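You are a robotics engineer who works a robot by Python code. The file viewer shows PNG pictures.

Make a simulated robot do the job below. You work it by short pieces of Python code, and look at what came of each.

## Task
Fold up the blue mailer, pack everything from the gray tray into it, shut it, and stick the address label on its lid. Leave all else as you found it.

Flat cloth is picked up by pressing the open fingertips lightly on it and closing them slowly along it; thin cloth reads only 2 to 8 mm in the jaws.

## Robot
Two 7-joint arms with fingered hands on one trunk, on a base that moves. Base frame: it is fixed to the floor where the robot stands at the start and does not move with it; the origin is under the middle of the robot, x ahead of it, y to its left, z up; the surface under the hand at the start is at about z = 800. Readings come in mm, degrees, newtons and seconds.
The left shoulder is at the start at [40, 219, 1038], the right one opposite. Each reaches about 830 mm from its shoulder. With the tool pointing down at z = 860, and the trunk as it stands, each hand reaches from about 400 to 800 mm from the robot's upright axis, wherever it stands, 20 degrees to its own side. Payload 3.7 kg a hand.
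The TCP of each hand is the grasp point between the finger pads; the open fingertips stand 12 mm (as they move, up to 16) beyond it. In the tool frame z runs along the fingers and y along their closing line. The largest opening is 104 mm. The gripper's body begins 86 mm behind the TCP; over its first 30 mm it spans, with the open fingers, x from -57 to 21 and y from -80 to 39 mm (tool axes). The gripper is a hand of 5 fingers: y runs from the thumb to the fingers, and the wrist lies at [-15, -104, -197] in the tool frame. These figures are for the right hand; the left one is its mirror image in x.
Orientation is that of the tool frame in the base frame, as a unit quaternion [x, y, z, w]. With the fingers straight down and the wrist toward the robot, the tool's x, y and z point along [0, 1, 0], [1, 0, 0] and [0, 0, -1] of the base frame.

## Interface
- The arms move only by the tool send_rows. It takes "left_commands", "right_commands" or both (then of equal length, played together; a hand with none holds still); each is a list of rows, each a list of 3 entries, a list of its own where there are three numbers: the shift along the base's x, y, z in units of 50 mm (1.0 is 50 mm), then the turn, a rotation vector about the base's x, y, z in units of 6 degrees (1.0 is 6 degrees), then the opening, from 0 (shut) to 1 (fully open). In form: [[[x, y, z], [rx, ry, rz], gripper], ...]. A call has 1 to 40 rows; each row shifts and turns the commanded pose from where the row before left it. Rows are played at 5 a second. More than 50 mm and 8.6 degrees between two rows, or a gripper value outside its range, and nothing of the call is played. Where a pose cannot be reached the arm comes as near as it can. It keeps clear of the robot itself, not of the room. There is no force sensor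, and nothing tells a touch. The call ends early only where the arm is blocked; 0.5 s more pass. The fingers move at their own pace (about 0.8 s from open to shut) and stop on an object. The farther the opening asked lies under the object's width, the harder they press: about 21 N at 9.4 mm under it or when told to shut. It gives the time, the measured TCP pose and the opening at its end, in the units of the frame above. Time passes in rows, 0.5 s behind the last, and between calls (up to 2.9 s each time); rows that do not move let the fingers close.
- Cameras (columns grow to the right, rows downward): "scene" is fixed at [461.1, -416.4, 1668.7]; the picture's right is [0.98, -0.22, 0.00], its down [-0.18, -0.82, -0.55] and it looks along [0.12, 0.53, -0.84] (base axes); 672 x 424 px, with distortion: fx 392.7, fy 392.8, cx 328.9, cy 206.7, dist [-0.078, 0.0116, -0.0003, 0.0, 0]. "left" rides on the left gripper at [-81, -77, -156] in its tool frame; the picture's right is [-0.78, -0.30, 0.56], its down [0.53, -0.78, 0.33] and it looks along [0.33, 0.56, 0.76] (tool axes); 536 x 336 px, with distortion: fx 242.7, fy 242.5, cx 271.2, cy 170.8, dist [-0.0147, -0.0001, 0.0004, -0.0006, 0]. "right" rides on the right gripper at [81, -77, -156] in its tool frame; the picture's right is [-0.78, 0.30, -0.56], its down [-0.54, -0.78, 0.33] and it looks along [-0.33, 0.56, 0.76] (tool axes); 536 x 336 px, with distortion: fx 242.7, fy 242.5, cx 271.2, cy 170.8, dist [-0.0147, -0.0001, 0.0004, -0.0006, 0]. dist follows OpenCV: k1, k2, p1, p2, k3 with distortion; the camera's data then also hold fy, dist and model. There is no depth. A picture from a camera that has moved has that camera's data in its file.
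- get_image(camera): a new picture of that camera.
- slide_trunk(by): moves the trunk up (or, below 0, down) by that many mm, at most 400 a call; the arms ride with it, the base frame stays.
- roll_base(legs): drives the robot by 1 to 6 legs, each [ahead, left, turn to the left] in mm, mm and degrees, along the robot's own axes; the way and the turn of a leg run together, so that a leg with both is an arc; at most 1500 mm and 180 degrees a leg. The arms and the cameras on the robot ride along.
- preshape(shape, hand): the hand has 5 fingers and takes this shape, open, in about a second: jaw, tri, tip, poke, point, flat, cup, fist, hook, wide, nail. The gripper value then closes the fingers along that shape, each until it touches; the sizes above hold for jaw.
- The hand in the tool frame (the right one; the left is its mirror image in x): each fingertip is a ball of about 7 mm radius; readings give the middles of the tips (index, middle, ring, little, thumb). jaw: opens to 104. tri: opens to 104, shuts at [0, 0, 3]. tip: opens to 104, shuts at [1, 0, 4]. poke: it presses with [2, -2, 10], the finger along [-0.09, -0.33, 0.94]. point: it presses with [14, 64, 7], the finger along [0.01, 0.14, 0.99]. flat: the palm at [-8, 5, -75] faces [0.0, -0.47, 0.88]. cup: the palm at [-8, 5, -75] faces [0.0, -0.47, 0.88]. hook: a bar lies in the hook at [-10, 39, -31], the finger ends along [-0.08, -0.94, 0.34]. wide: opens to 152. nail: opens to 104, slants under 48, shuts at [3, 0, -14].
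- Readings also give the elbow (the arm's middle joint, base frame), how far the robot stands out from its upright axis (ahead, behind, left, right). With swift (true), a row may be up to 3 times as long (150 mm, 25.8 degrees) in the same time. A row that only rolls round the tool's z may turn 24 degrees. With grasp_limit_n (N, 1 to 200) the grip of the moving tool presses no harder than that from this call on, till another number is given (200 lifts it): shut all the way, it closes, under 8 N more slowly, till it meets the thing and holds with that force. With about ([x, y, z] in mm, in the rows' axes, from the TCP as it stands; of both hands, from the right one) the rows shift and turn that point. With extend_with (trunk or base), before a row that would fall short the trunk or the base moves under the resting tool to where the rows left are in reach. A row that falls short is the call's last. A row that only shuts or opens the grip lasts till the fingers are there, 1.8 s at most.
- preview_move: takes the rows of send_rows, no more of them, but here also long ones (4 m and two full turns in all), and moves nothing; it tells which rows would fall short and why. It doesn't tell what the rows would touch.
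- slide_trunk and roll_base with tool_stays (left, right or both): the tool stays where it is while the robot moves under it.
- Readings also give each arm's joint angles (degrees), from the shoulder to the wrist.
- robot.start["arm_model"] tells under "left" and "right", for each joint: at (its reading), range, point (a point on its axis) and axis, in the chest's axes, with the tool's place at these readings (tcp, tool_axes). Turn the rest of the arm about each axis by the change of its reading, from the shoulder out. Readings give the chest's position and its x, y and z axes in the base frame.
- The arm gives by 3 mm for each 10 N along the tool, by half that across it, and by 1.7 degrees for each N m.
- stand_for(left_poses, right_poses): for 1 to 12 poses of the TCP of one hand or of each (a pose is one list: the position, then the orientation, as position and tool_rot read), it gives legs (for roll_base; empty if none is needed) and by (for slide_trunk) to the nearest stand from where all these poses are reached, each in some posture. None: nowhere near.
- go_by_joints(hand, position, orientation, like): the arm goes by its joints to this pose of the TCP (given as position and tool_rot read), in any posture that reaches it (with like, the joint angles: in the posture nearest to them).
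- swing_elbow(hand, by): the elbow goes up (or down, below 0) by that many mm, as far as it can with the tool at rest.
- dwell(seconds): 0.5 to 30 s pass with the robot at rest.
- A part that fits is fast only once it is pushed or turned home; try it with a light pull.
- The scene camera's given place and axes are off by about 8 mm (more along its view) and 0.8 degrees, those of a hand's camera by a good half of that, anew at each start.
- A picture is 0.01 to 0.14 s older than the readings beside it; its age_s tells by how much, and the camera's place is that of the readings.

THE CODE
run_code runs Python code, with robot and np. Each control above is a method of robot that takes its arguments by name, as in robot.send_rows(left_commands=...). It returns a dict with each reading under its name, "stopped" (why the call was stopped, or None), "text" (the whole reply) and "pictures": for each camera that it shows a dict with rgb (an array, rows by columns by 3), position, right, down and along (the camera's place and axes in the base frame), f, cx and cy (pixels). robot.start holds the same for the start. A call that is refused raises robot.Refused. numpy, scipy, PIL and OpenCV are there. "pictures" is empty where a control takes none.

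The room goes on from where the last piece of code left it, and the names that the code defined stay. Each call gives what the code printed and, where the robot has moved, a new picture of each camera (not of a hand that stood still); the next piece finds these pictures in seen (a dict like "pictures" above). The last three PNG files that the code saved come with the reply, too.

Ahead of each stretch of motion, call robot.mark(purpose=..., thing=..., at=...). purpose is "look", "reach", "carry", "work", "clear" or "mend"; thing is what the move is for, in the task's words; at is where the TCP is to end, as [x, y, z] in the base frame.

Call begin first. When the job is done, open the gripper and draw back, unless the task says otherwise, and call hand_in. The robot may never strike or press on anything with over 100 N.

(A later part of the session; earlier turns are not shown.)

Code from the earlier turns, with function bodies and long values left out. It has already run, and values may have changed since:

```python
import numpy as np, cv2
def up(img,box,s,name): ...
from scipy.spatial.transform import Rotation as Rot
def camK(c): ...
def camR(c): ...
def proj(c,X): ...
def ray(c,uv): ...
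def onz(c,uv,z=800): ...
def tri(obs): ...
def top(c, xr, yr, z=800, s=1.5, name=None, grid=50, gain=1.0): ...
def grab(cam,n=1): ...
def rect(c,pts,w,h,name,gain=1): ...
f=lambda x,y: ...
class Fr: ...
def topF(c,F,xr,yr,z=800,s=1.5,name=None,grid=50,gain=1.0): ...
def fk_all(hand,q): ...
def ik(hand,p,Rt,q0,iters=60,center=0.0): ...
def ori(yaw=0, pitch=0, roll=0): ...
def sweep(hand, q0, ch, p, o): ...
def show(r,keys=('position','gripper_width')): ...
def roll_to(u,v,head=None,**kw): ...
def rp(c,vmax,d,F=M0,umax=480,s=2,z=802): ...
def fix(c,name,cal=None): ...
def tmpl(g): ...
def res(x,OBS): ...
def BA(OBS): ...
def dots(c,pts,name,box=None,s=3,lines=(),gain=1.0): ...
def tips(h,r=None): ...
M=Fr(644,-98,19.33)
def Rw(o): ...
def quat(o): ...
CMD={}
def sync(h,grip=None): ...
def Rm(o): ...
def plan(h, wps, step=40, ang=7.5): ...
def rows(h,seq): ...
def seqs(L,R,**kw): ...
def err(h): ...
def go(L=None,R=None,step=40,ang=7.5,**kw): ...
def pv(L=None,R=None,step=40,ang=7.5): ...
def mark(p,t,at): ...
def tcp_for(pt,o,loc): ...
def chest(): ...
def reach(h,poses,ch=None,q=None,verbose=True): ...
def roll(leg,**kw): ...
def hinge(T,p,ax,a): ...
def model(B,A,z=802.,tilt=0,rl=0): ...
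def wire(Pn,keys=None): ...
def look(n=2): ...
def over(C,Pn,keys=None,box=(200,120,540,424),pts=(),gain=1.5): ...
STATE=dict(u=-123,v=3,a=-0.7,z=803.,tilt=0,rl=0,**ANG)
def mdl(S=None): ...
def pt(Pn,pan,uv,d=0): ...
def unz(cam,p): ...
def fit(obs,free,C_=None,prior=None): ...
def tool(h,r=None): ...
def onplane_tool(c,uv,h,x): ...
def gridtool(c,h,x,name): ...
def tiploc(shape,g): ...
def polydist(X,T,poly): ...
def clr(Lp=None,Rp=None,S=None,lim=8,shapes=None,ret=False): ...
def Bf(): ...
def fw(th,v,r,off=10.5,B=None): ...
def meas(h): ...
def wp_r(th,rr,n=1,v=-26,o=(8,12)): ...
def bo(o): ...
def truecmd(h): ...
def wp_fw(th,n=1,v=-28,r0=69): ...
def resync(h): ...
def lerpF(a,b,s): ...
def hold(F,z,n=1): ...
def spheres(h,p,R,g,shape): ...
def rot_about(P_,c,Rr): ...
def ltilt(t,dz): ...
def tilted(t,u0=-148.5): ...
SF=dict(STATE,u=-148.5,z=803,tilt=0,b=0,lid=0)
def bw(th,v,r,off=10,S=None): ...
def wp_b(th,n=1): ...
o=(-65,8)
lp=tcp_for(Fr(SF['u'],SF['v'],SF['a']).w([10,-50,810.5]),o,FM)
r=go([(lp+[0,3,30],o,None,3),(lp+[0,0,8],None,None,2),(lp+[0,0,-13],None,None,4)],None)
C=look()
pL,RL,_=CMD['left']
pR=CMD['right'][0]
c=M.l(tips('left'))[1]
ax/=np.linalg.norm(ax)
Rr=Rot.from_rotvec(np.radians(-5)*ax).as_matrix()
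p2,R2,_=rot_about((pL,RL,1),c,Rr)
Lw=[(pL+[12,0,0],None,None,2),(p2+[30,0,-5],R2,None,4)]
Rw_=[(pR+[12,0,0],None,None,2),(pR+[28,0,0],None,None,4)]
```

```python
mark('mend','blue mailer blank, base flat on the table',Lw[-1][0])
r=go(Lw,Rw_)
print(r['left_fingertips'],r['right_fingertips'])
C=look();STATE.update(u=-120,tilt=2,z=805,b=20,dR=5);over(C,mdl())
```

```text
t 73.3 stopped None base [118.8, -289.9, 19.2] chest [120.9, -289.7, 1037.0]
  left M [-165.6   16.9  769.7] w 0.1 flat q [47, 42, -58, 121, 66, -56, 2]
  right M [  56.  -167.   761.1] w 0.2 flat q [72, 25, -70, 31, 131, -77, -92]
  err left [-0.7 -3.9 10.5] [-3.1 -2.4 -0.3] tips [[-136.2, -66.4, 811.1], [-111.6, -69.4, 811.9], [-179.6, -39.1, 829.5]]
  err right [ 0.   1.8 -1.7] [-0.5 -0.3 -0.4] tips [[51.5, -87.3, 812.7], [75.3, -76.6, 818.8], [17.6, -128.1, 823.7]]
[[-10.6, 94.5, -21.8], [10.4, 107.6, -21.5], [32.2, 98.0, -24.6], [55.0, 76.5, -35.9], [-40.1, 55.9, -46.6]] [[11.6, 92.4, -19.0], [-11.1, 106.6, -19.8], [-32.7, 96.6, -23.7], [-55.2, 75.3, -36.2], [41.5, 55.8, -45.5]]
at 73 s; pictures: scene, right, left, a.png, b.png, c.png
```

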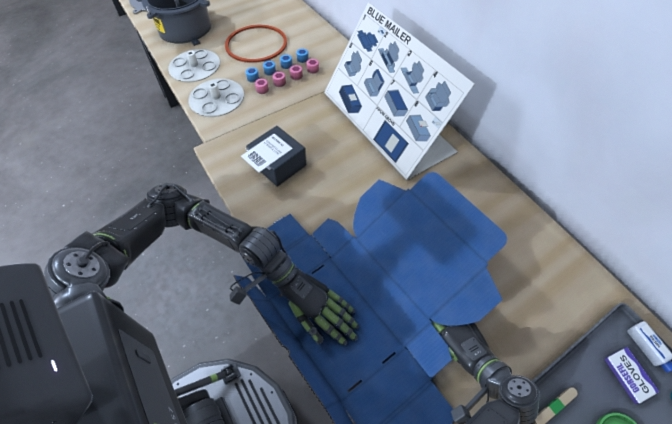

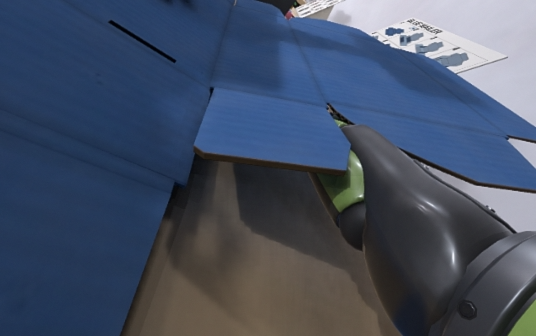

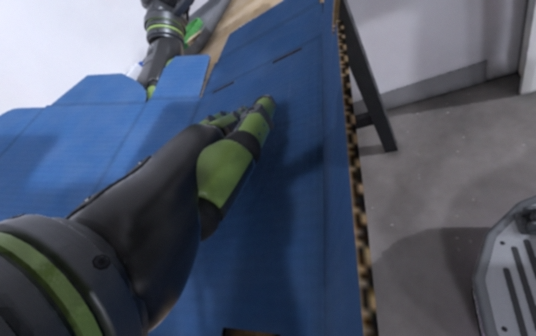

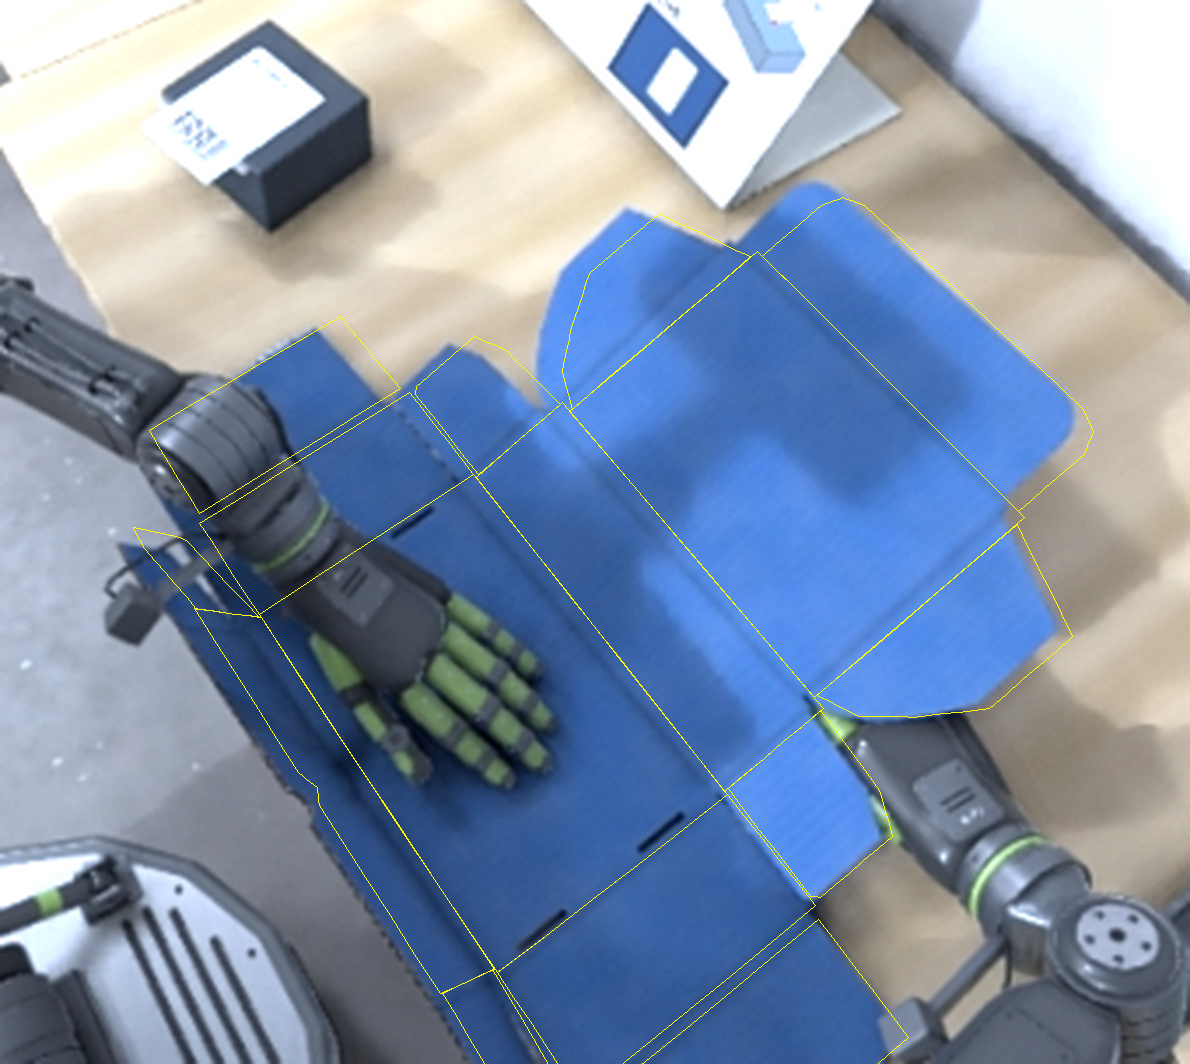

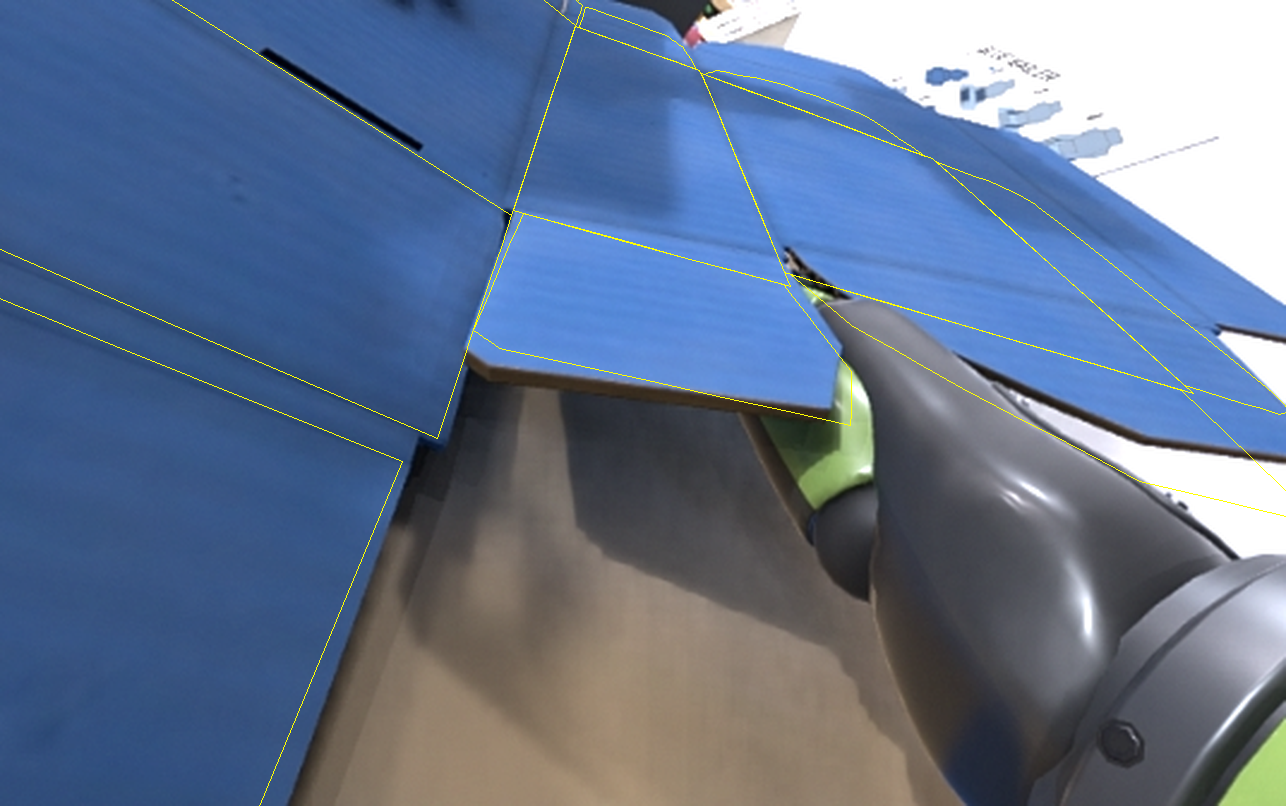

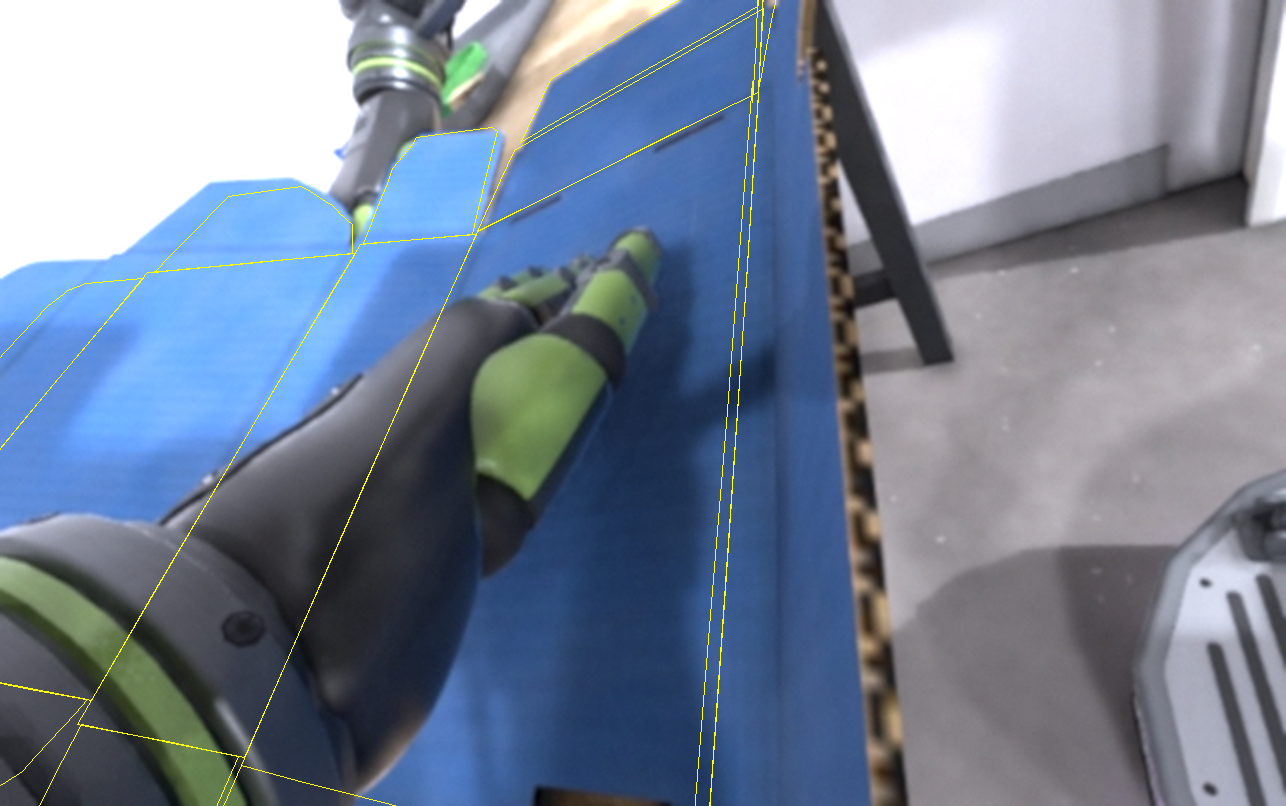

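```python
fit([('scene','dL',(300,189.6),(627,207)),('scene','eBL',(146,210),(450,345)),('scene','iL',(80,292.7),(318,329)),('scene','base',(45.3,-125.6),(661,832)),('scene','base',(45.3,125.6),(413,523)),('scene','base',(-45.3,-125.6),(543,930)),('scene','eFL',(-146,210),(119,544)),('scene','lid',(330,121),(730,243)),('scene','lid',(330,-121),(1008,508)),
('right','base',(62.5,-125.6),(421,148)),('right','base',(28,-125.6),(262,51)),('right','eBR',(88,-129),(507,212)),('right','eBR',(92,-210),(489,366)),('right','sR',(85.5,-210),(441,440)),('right','lid',(165,-122),(788,250)),
('left','base',(45.3,-125.6),(536,210)),('left','base',(-45.3,-125.6),(688,133)),('left','eBR',(88,-206),(502,131)),('left','eBR',(146,-210),(421,134))],['u','v','a','z','tilt','rl','b','lid','eBR'])
SF=dict(STATE,z=803,tilt=0,rl=0)
FT=np.array([40.5,57,-46.5])
def wp_b(th,n=1):
    o=(SF['a']+np.interp(th,[30,90,125],[82,94,101]),np.interp(th,[35,90,125],[22,18,10]))
    return (tcp_for(bw(th,-108,np.interp(th,[30,125],[63,56])),o,FT),o,None,n)
print(Fr(SF['u'],SF['v'],SF['a']).l(M.l(tips('right'))[4]),wp_b(30)[0],CMD['right'][0])
Rw_=[wp_b(t) for t in (34,41,49,57,65,73,80)]
pv(None,Rw_)
for th in (50,80,110,125): clr(meas('left'),wp_b(th)[:2]+(1,),dict(SF,b=th))
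```

```text
{'u': -127.1, 'v': -23.8, 'a': 5.2, 'z': 803.7, 'tilt': 1.5, 'rl': -0.6, 'b': 25.1, 'lid': -0.7, 'eBR': 10.6} res [0.9 0.6 0.4 1.7 1.  1.6 1.4 0.3 1.3 1.5 0.6 2.4 0.3 0.8 0.5 1.8 3.  2.9
 2.7]
[ 134.68032421 -116.86526729  823.68744516] [  65.81158525 -155.74226743  761.3731209 ] [  55.92756164 -168.87545281  762.83861605]
7 every row is in reach
right fingertips at the last pose, as now bent (base frame): [[681.0, -165.0, 845.0], [695.0, -144.0, 850.0], [719.0, -143.0, 851.0], [750.0, -156.0, 856.0], [673.0, -217.0, 859.0]]
LR 120 ring/thumb | l:table 3 middle | l:base index4,middle-0,ring-0,little6 | r:b thumb-1 | r:lid thumb8 | r:dR palm5 | r:eBR thenar4,thumb-1
LR 101 little/index | l:table 3 middle | l:base index4,middle-0,ring-0,little6 | r:b thumb-0 | r:eBR thumb2
LR 70 ring/index | l:table 3 middle | l:base index4,middle-0,ring-0,little6 | r:b thumb-0 | r:eBR thumb5
LR 53 ring/index | l:table 3 middle | l:base index4,middle-0,ring-0,little6 | l:dL wrist-7 | r:b index7,thumb-0 | r:eBR thumb6
at 73 s; pictures: scene
```

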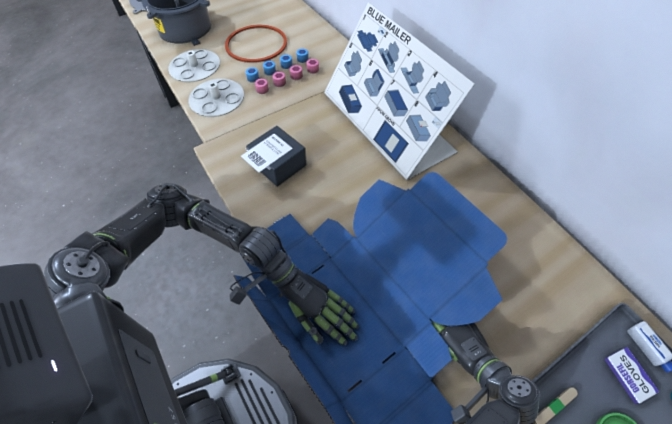

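```python
import time
Rw_=[wp_b(t) for t in (34,41,49,57,65,73,80)]
mark('work','back wall of the blue mailer',Rw_[-1][0])
go(None,Rw_)
C=look(2)
S2=dict(STATE); S2['b']=80
over(C,mdl(S2))
```

```text
t 75.3 stopped None base [118.8, -289.9, 19.2] chest [120.9, -289.3, 1037.0]
  left M [-165.1   16.8  767.5] w 0.1 flat q [47, 42, -58, 121, 65, -56, 2]
  right M [  34.6 -156.   795.2] w 0.2 flat q [77, 22, -71, 30, 128, -88, -93]
  err right [ 1.7 -0.5 -2.1] [-0.1  0.2 -0.7] tips [[15.0, -76.1, 844.8], [35.2, -60.8, 848.1], [-7.1, -120.8, 859.5]]
at 75 s; pictures: scene, right, a.png, b.png, c.png
```

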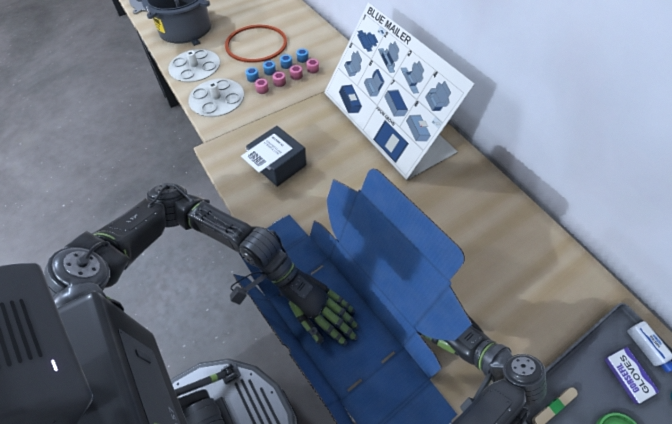

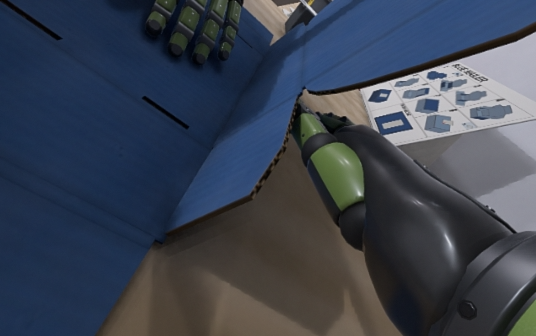

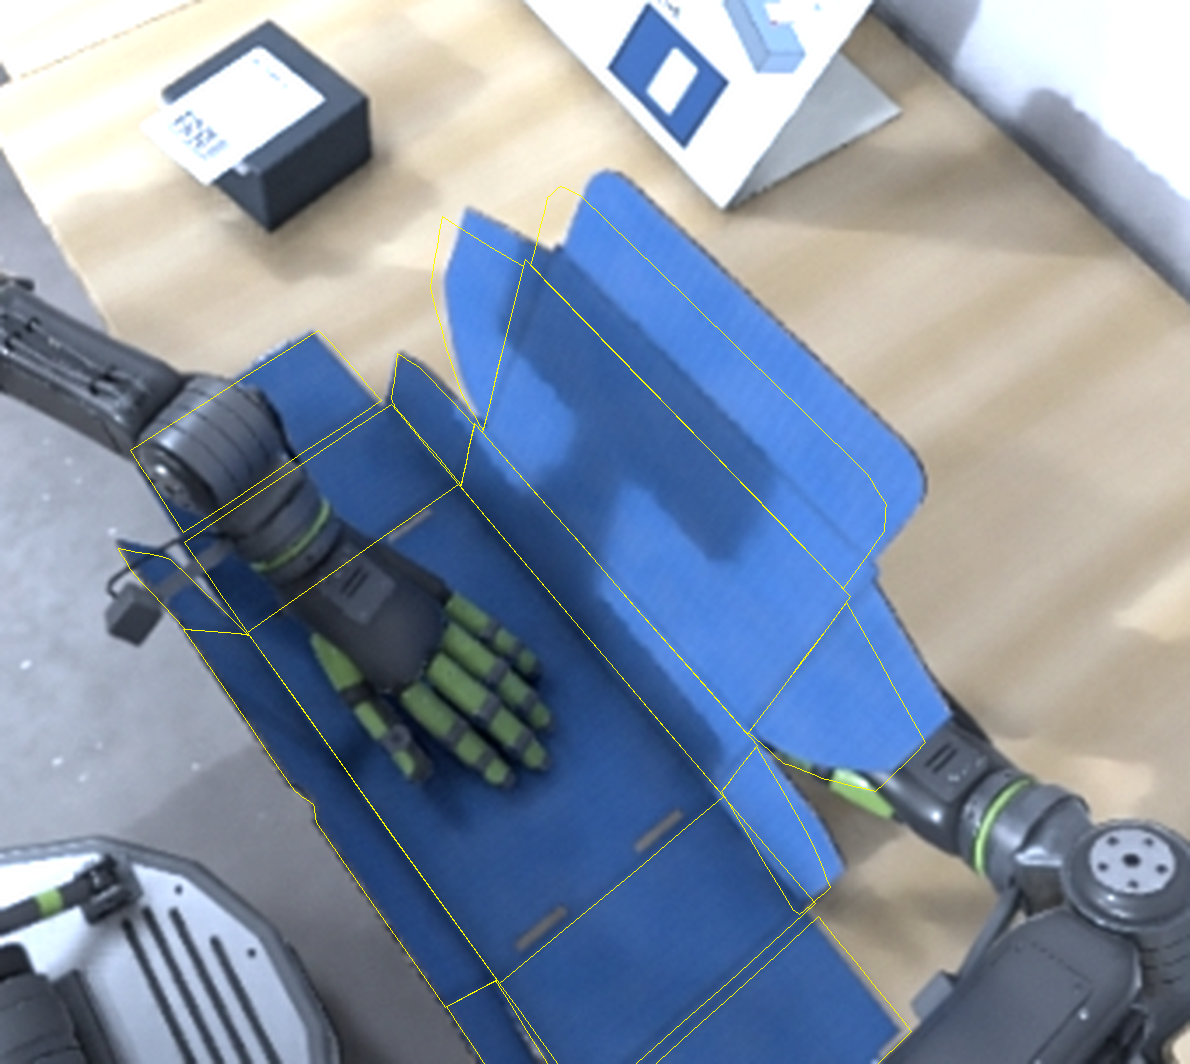

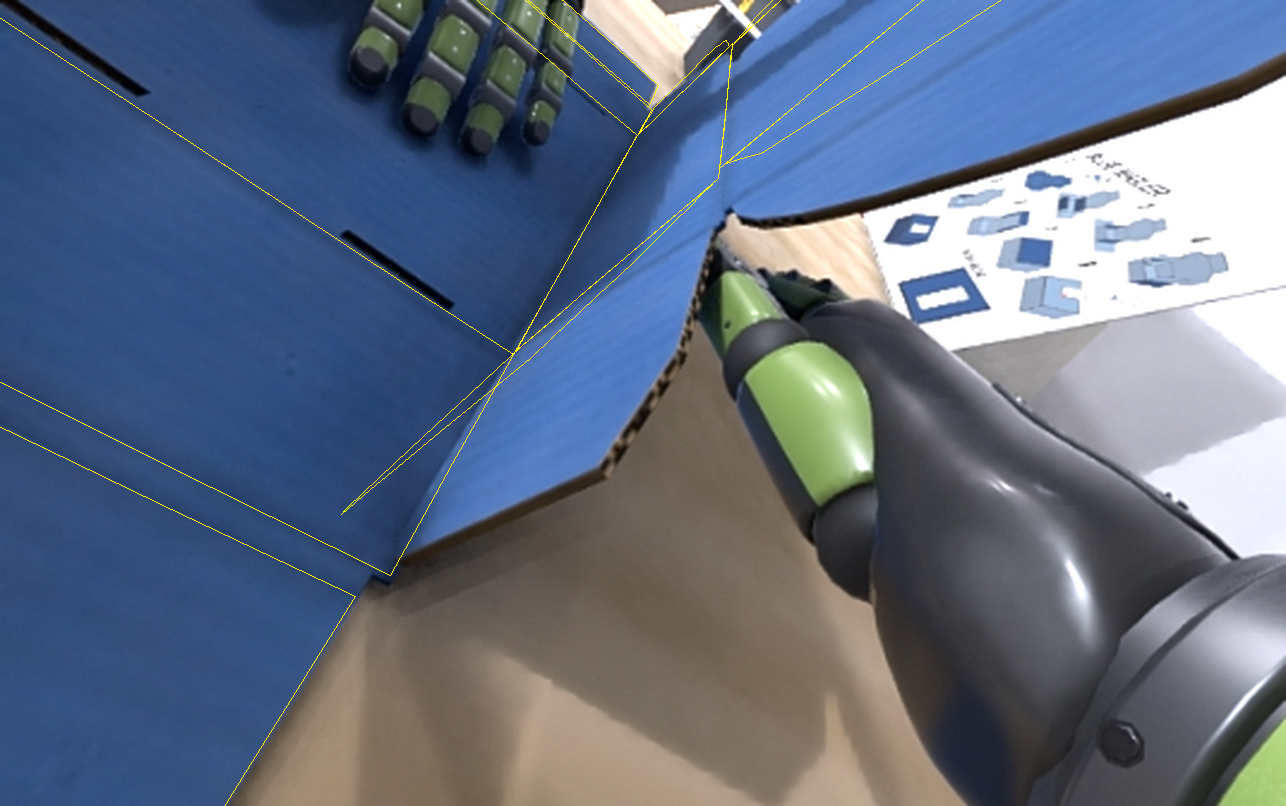

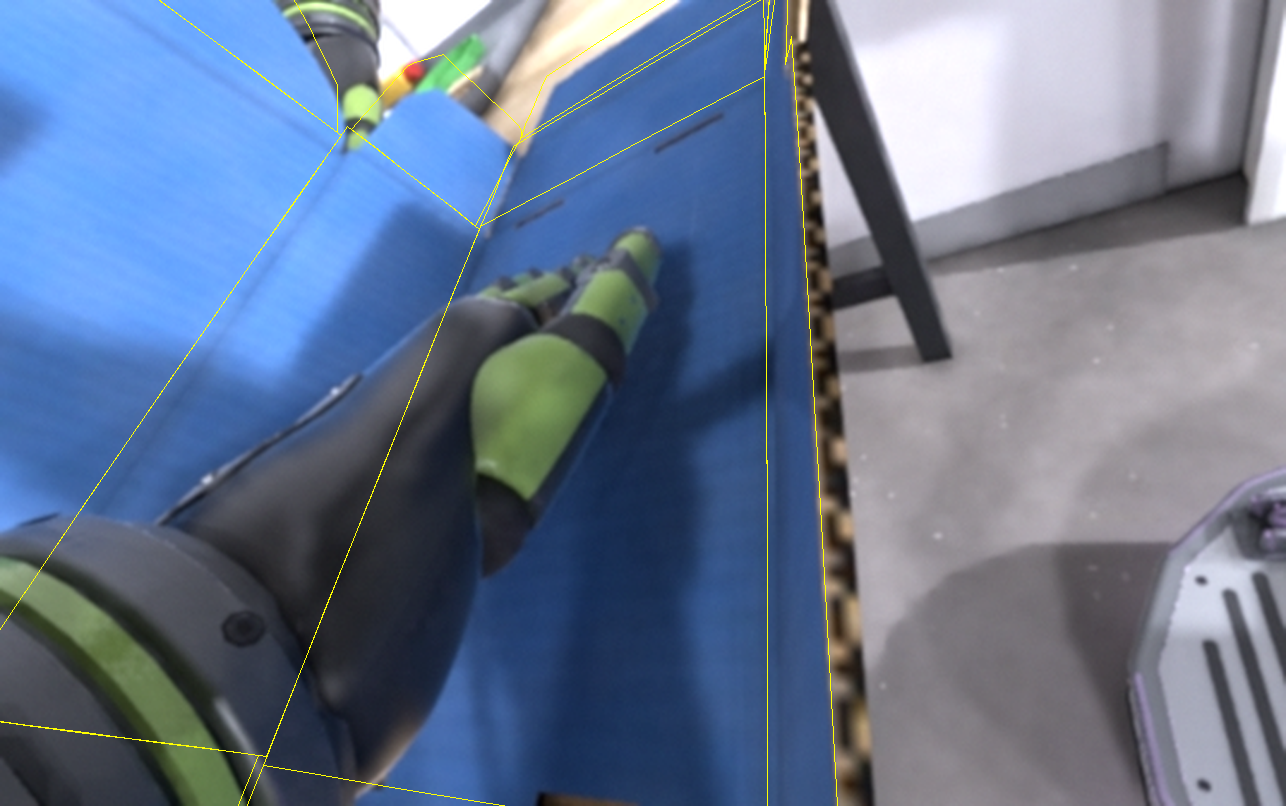

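```python
STATE['b']=75
fit([('right','base',(85.5,-131.5),(515,355)),('right','b',(163,-129),(722,222)),('right','eBR',(146,-210),(603,470)),('right','eBR',(92,-210),(413,553)),
     ('scene','lid',(330,121),(556,250)),('scene','lid',(330,-121),(878,580)),('scene','dR',(300,-189.6),(950,715)),('scene','dL',(300,189.6),(468,208)),('scene','base',(85.5,-131.5),(722,795)),('scene','base',(-85.5,-131.5),(497,982)),('scene','base',(85.5,131.5),(461,486)),('scene','eBR',(146,-210),(843,862))],['u','v','a','b','lid','eBR','dR','dL','tilt'])
for t in (90,100,110,120,125):
    w=wp_b(t); S2=dict(STATE,b=t-4,lid=0,eBR=0)
    print(t,np.round(w[0]),np.round(w[1])); clr(CMD['left'],(w[0],w[1],0.2),S2)
```

```text
{'u': -125.0, 'v': -19.7, 'a': 4.7, 'b': 79.2, 'lid': -0.2, 'eBR': 0.2, 'dR': 1.0, 'dL': 1.3, 'tilt': -3.0} res [4.7 0.2 3.7 6.6 1.1 2.2 0.2 0.2 0.9 2.4 1.1 2.3]
90 [  24. -156.  800.] [99. 18.]
LR 97 ring/index | l:table -8 middle | l:base indexP7,index-8,middle-7,ring-7,little-8,thumb3 | r:b thumb-8 | r:lid thumb6 | r:eBR thenar-3,thumb-6
100 [  16. -157.  801.] [101.  16.]
LR 86 ring/index | l:table -8 middle | l:base indexP7,index-8,middle-7,ring-7,little-8,thumb3 | r:b thumb-8 | r:lid thumb7 | r:eBR thenar-0,thumb-5
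110 [   7. -159.  802.] [103.  13.]
LR 76 ring/index | l:table -8 middle | l:base indexP7,index-8,middle-7,ring-7,little-8,thumb3 | r:b thumb-8 | r:lid thumb8 | r:eBR thenar3,thumb-3
120 [  -0. -160.  800.] [105.  11.]
LR 65 ring/index | l:table -8 middle | l:base indexP7,index-8,middle-7,ring-7,little-8,thumb3 | r:b index6,thumb-7 | r:eBR thenar6,thumb-2
125 [  -4. -161.  799.] [106.  10.]
LR 60 ring/index | l:table -8 middle | l:base indexP7,index-8,middle-7,ring-7,little-8,thumb3 | r:b index3,thumb-7 | r:eBR thenar8,thumb-1
at 75 s; pictures: none, as the robot has not moved
```

```python
STATE.update(tilt=0,rl=0,z=802.5)
Rw_=[wp_b(t) for t in (88,96,104,111,118)]
mark('work','back wall of the blue mailer',Rw_[-1][0])
go(None,Rw_)
C=look(2)
STATE['b']=114
over(C,mdl())
print(err('left'))
```

```text
t 76.8 stopped None base [118.8, -289.9, 19.2] chest [119.2, -289.0, 1040.3]
  left M [-164.3   18.2  768.1] w 95.9 flat q [46, 42, -59, 120, 65, -56, 2]
  right M [   3.5 -157.7  803.3] w 0.2 flat q [78, 27, -76, 45, 125, -88, -89]
  err right [2.3 2.3 2.7] [ 0.3  0.2 -0.7] tips [[-29.2, -76.6, 842.9], [-10.0, -57.7, 844.6], [-46.4, -123.2, 860.6]]
(array([ 0.6, -2.6,  8.9]), array([-2.7, -2. , -0.1]))
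at 77 s; pictures: scene, right, left, a.png, b.png, c.png
```

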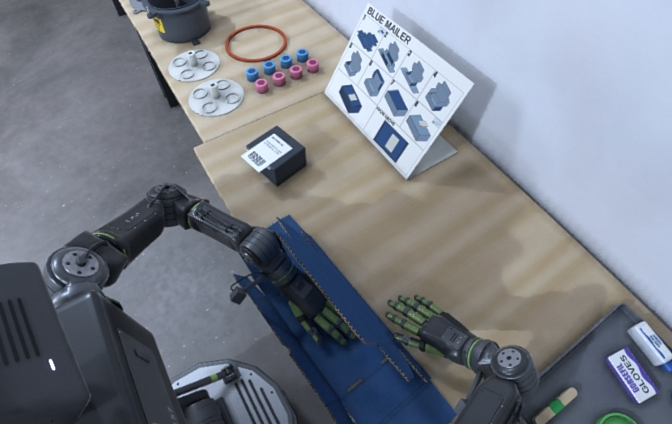

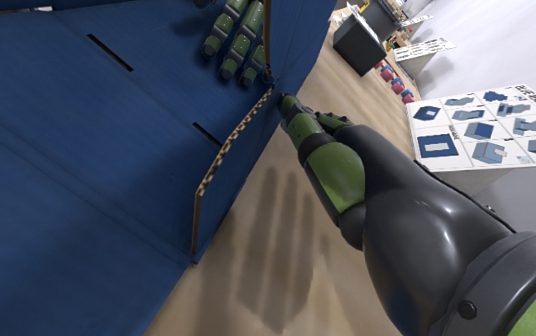

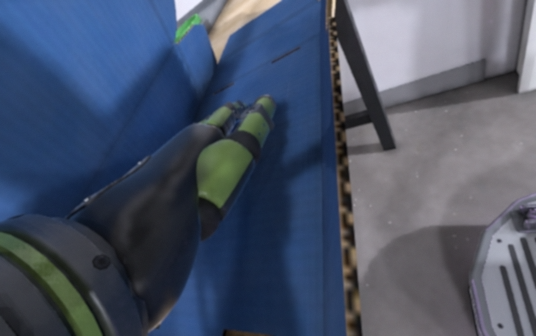

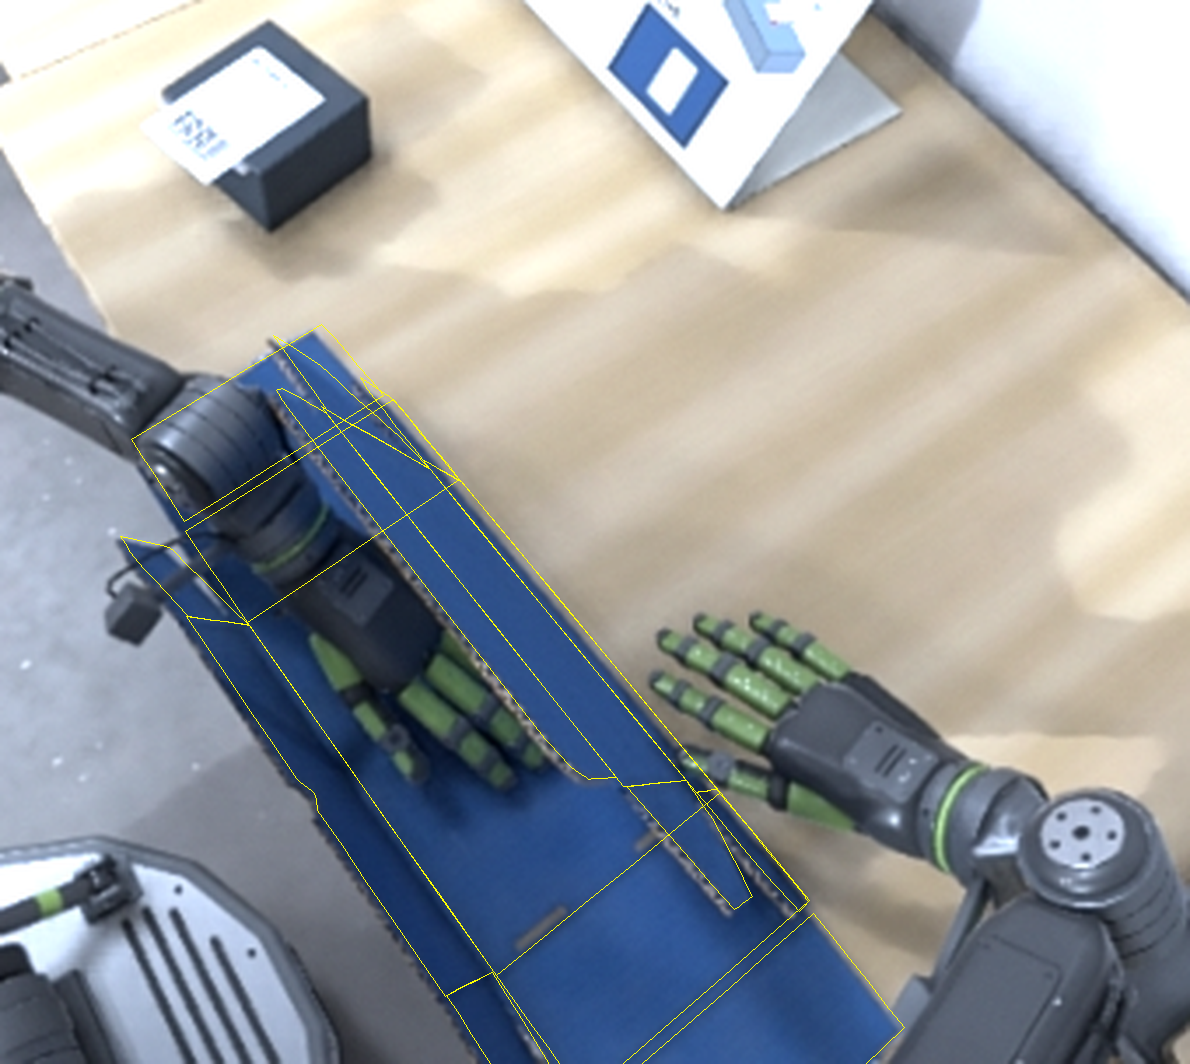

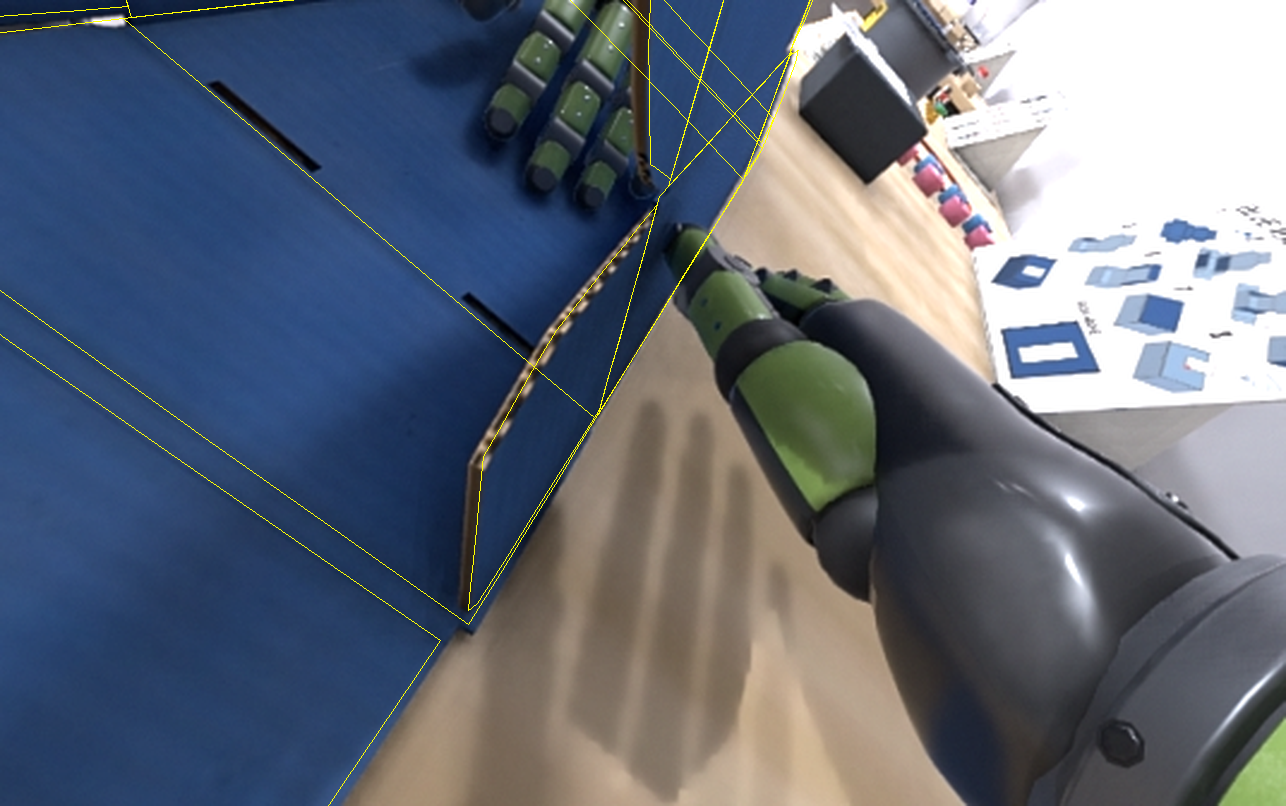

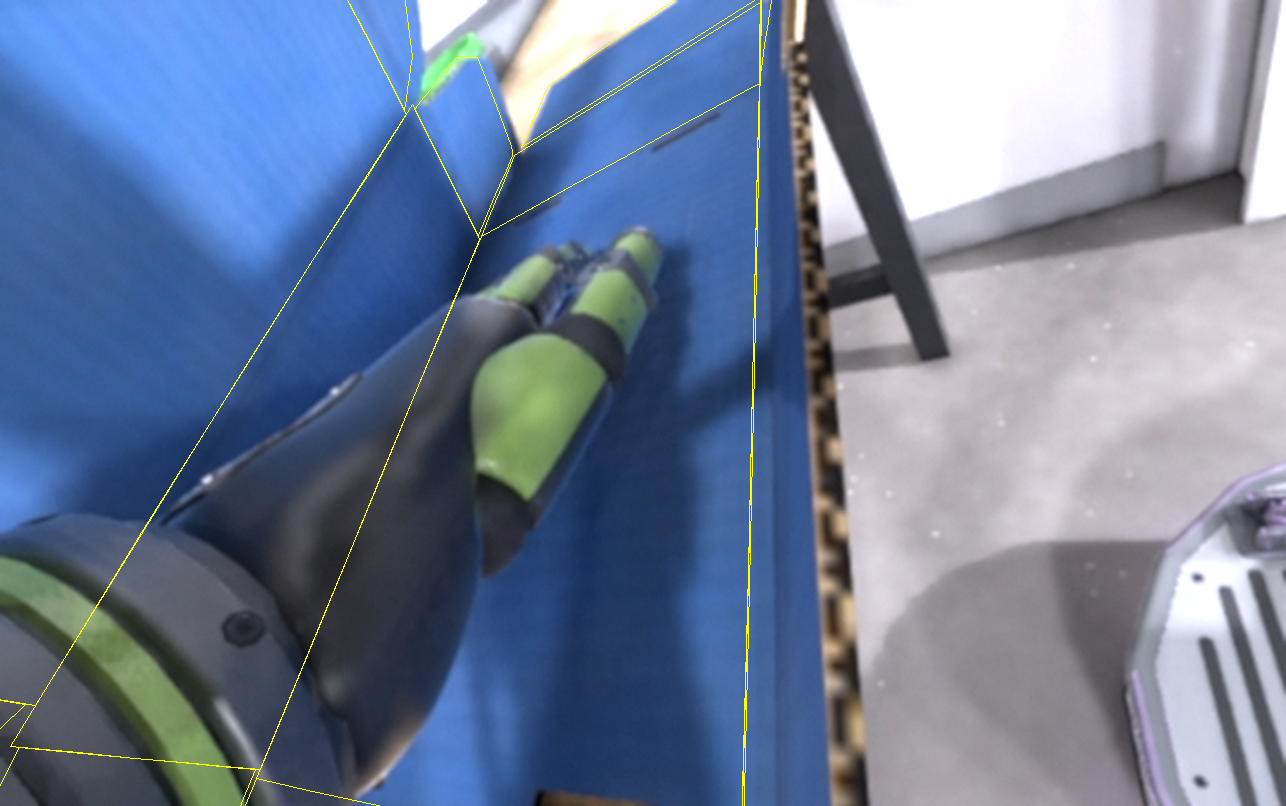

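```python
STATE.update(u=-126.5,v=-22,a=5.1)
fit([('right','base',(85.5,-131.5),(598,415)),('right','b',(163,-129),(652,203)),('right','eBR',(146,-210),(475,466)),('right','eBR',(92,-210),(466,608)),('right','base',(-85.5,-131.5),(125,20)),
     ('scene','dR',(300,-189.6),(730,914)),('scene','dL',(300,189.6),(270,340)),('scene','base',(-85.5,-131.5),(497,982)),('scene','base',(85.5,131.5),(461,486))],['u','v','a','b','lid','eBR'])
Lm=(meas('left')[0],meas('left')[1],0.2)
for t in (120,125,130,135,140):
    w=wp_b(t); S2=dict(STATE,b=t-1)
    print(t,np.round(w[0]),np.round(w[1])); clr(Lm,(w[0],w[1],0.2),S2,lim=15)
```

```text
{'u': -124.5, 'v': -20.1, 'a': 4.8, 'b': 115.1, 'lid': -0.5, 'eBR': 0.9} res [2.5 2.9 4.  1.7 0.7 0.3 0.1 1.9 1.8]
120 [  -0. -160.  800.] [105.  11.]
LR 59 ring/index | l:table -0 middle | l:base index2,middle-3,ring-2,little4 | l:dL wrist13 | r:b index8,thumb-3 | r:lid thumb12 | r:dR thumb14 | r:eBR thenar11,thumb2
125 [  -4. -161.  799.] [106.  10.]
LR 54 ring/index | l:table -0 middle | l:base index2,middle-3,ring-2,little4 | l:b littleP11,little11 | l:lid littleP14,little14 | l:dL wrist-4 | r:b index5,thumb-3 | r:lid thumb12 | r:dR thumb15 | r:eBR thenar13,thumb3
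130 [  -8. -161.  797.] [106.  10.]
LR 49 ring/index | l:table -0 middle | l:base index2,middle-3,ring-2,little4 | l:b littleP5,little5 | l:lid littleP9,little9,palm15,wrist6 | l:dL wrist-21 | r:b index3,thumb-3 | r:lid thumb12 | r:eBR thenar13,thumb3
135 [ -12. -162.  794.] [106.  10.]
LR 45 ring/index | l:table -0 middle | l:base index2,middle-3,ring-2,little4 | l:b ringP11,ring11,littleP-1,little-1,palm9 | l:lid ringP11,ring11,littleP3,little4,palm7,wrist-6 | l:dL palm9,wrist-38 | r:b index1,middle14,thumb-2 | r:lid thumb12 | r:eBR thenar12,thumb3
140 [ -16. -162.  791.] [106.  10.]
LR 41 ring/index | l:table -0 middle | l:base index2,middle-3,ring-2,little4 | l:b ringP4,ring4,littleP-7,little-7,palm4 | l:lid ringP4,ring4,littleP-3,little0,palm-3,wrist-17 | l:dL palm-3,wrist-44 | r:b index-1,middle10,thumb-2 | r:lid thumb12 | r:eBR thenar12,thumb3
at 77 s; pictures: none, as the robot has not moved
```

```python
Rw_=[wp_b(t) for t in (123,127)]
mark('work','back wall of the blue mailer',Rw_[-1][0])
go(None,Rw_)
e0=err('right'); C0=look(2)
r=robot.dwell(seconds=25); show(r)
print(e0,err('right'),err('left'))
C=look(2)
STATE['b']=123
over(C,mdl())
```

```text
t 77.4 stopped None base [118.8, -289.9, 19.2] chest [119.0, -289.1, 1040.3]
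  left M [-164.4   18.3  768.1] w 95.9 flat q [46, 42, -59, 120, 65, -56, 2]
  right M [  -1.8 -159.6  800.5] w 0.2 flat q [78, 28, -76, 47, 124, -88, -89]
  err right [3.7 1.3 2.4] [-0.1 -0.  -0.5] tips [[-37.1, -78.1, 837.0], [-18.5, -58.7, 838.3], [-54.0, -124.4, 857.3]]
t 102.4 stopped None base [118.8, -289.9, 19.2] chest [119.2, -289.4, 1040.3]
  left M [-164.6   17.2  767.7] w 95.9 flat q [46, 42, -59, 120, 65, -56, 2]
  right M [  -2.9 -161.1  798.4] w 0.2 flat q [78, 28, -76, 48, 124, -88, -89]
(array([3.7, 1.3, 2.4]), array([-0.1, -0. , -0.5])) (array([ 2.6, -0.2,  0.3]), array([-0. ,  0.1, -0.4])) (array([ 0.3, -3.6,  8.5]), array([-2.7, -1.7,  0.2]))
at 102 s; pictures: scene, right, a.png, b.png, c.png
```

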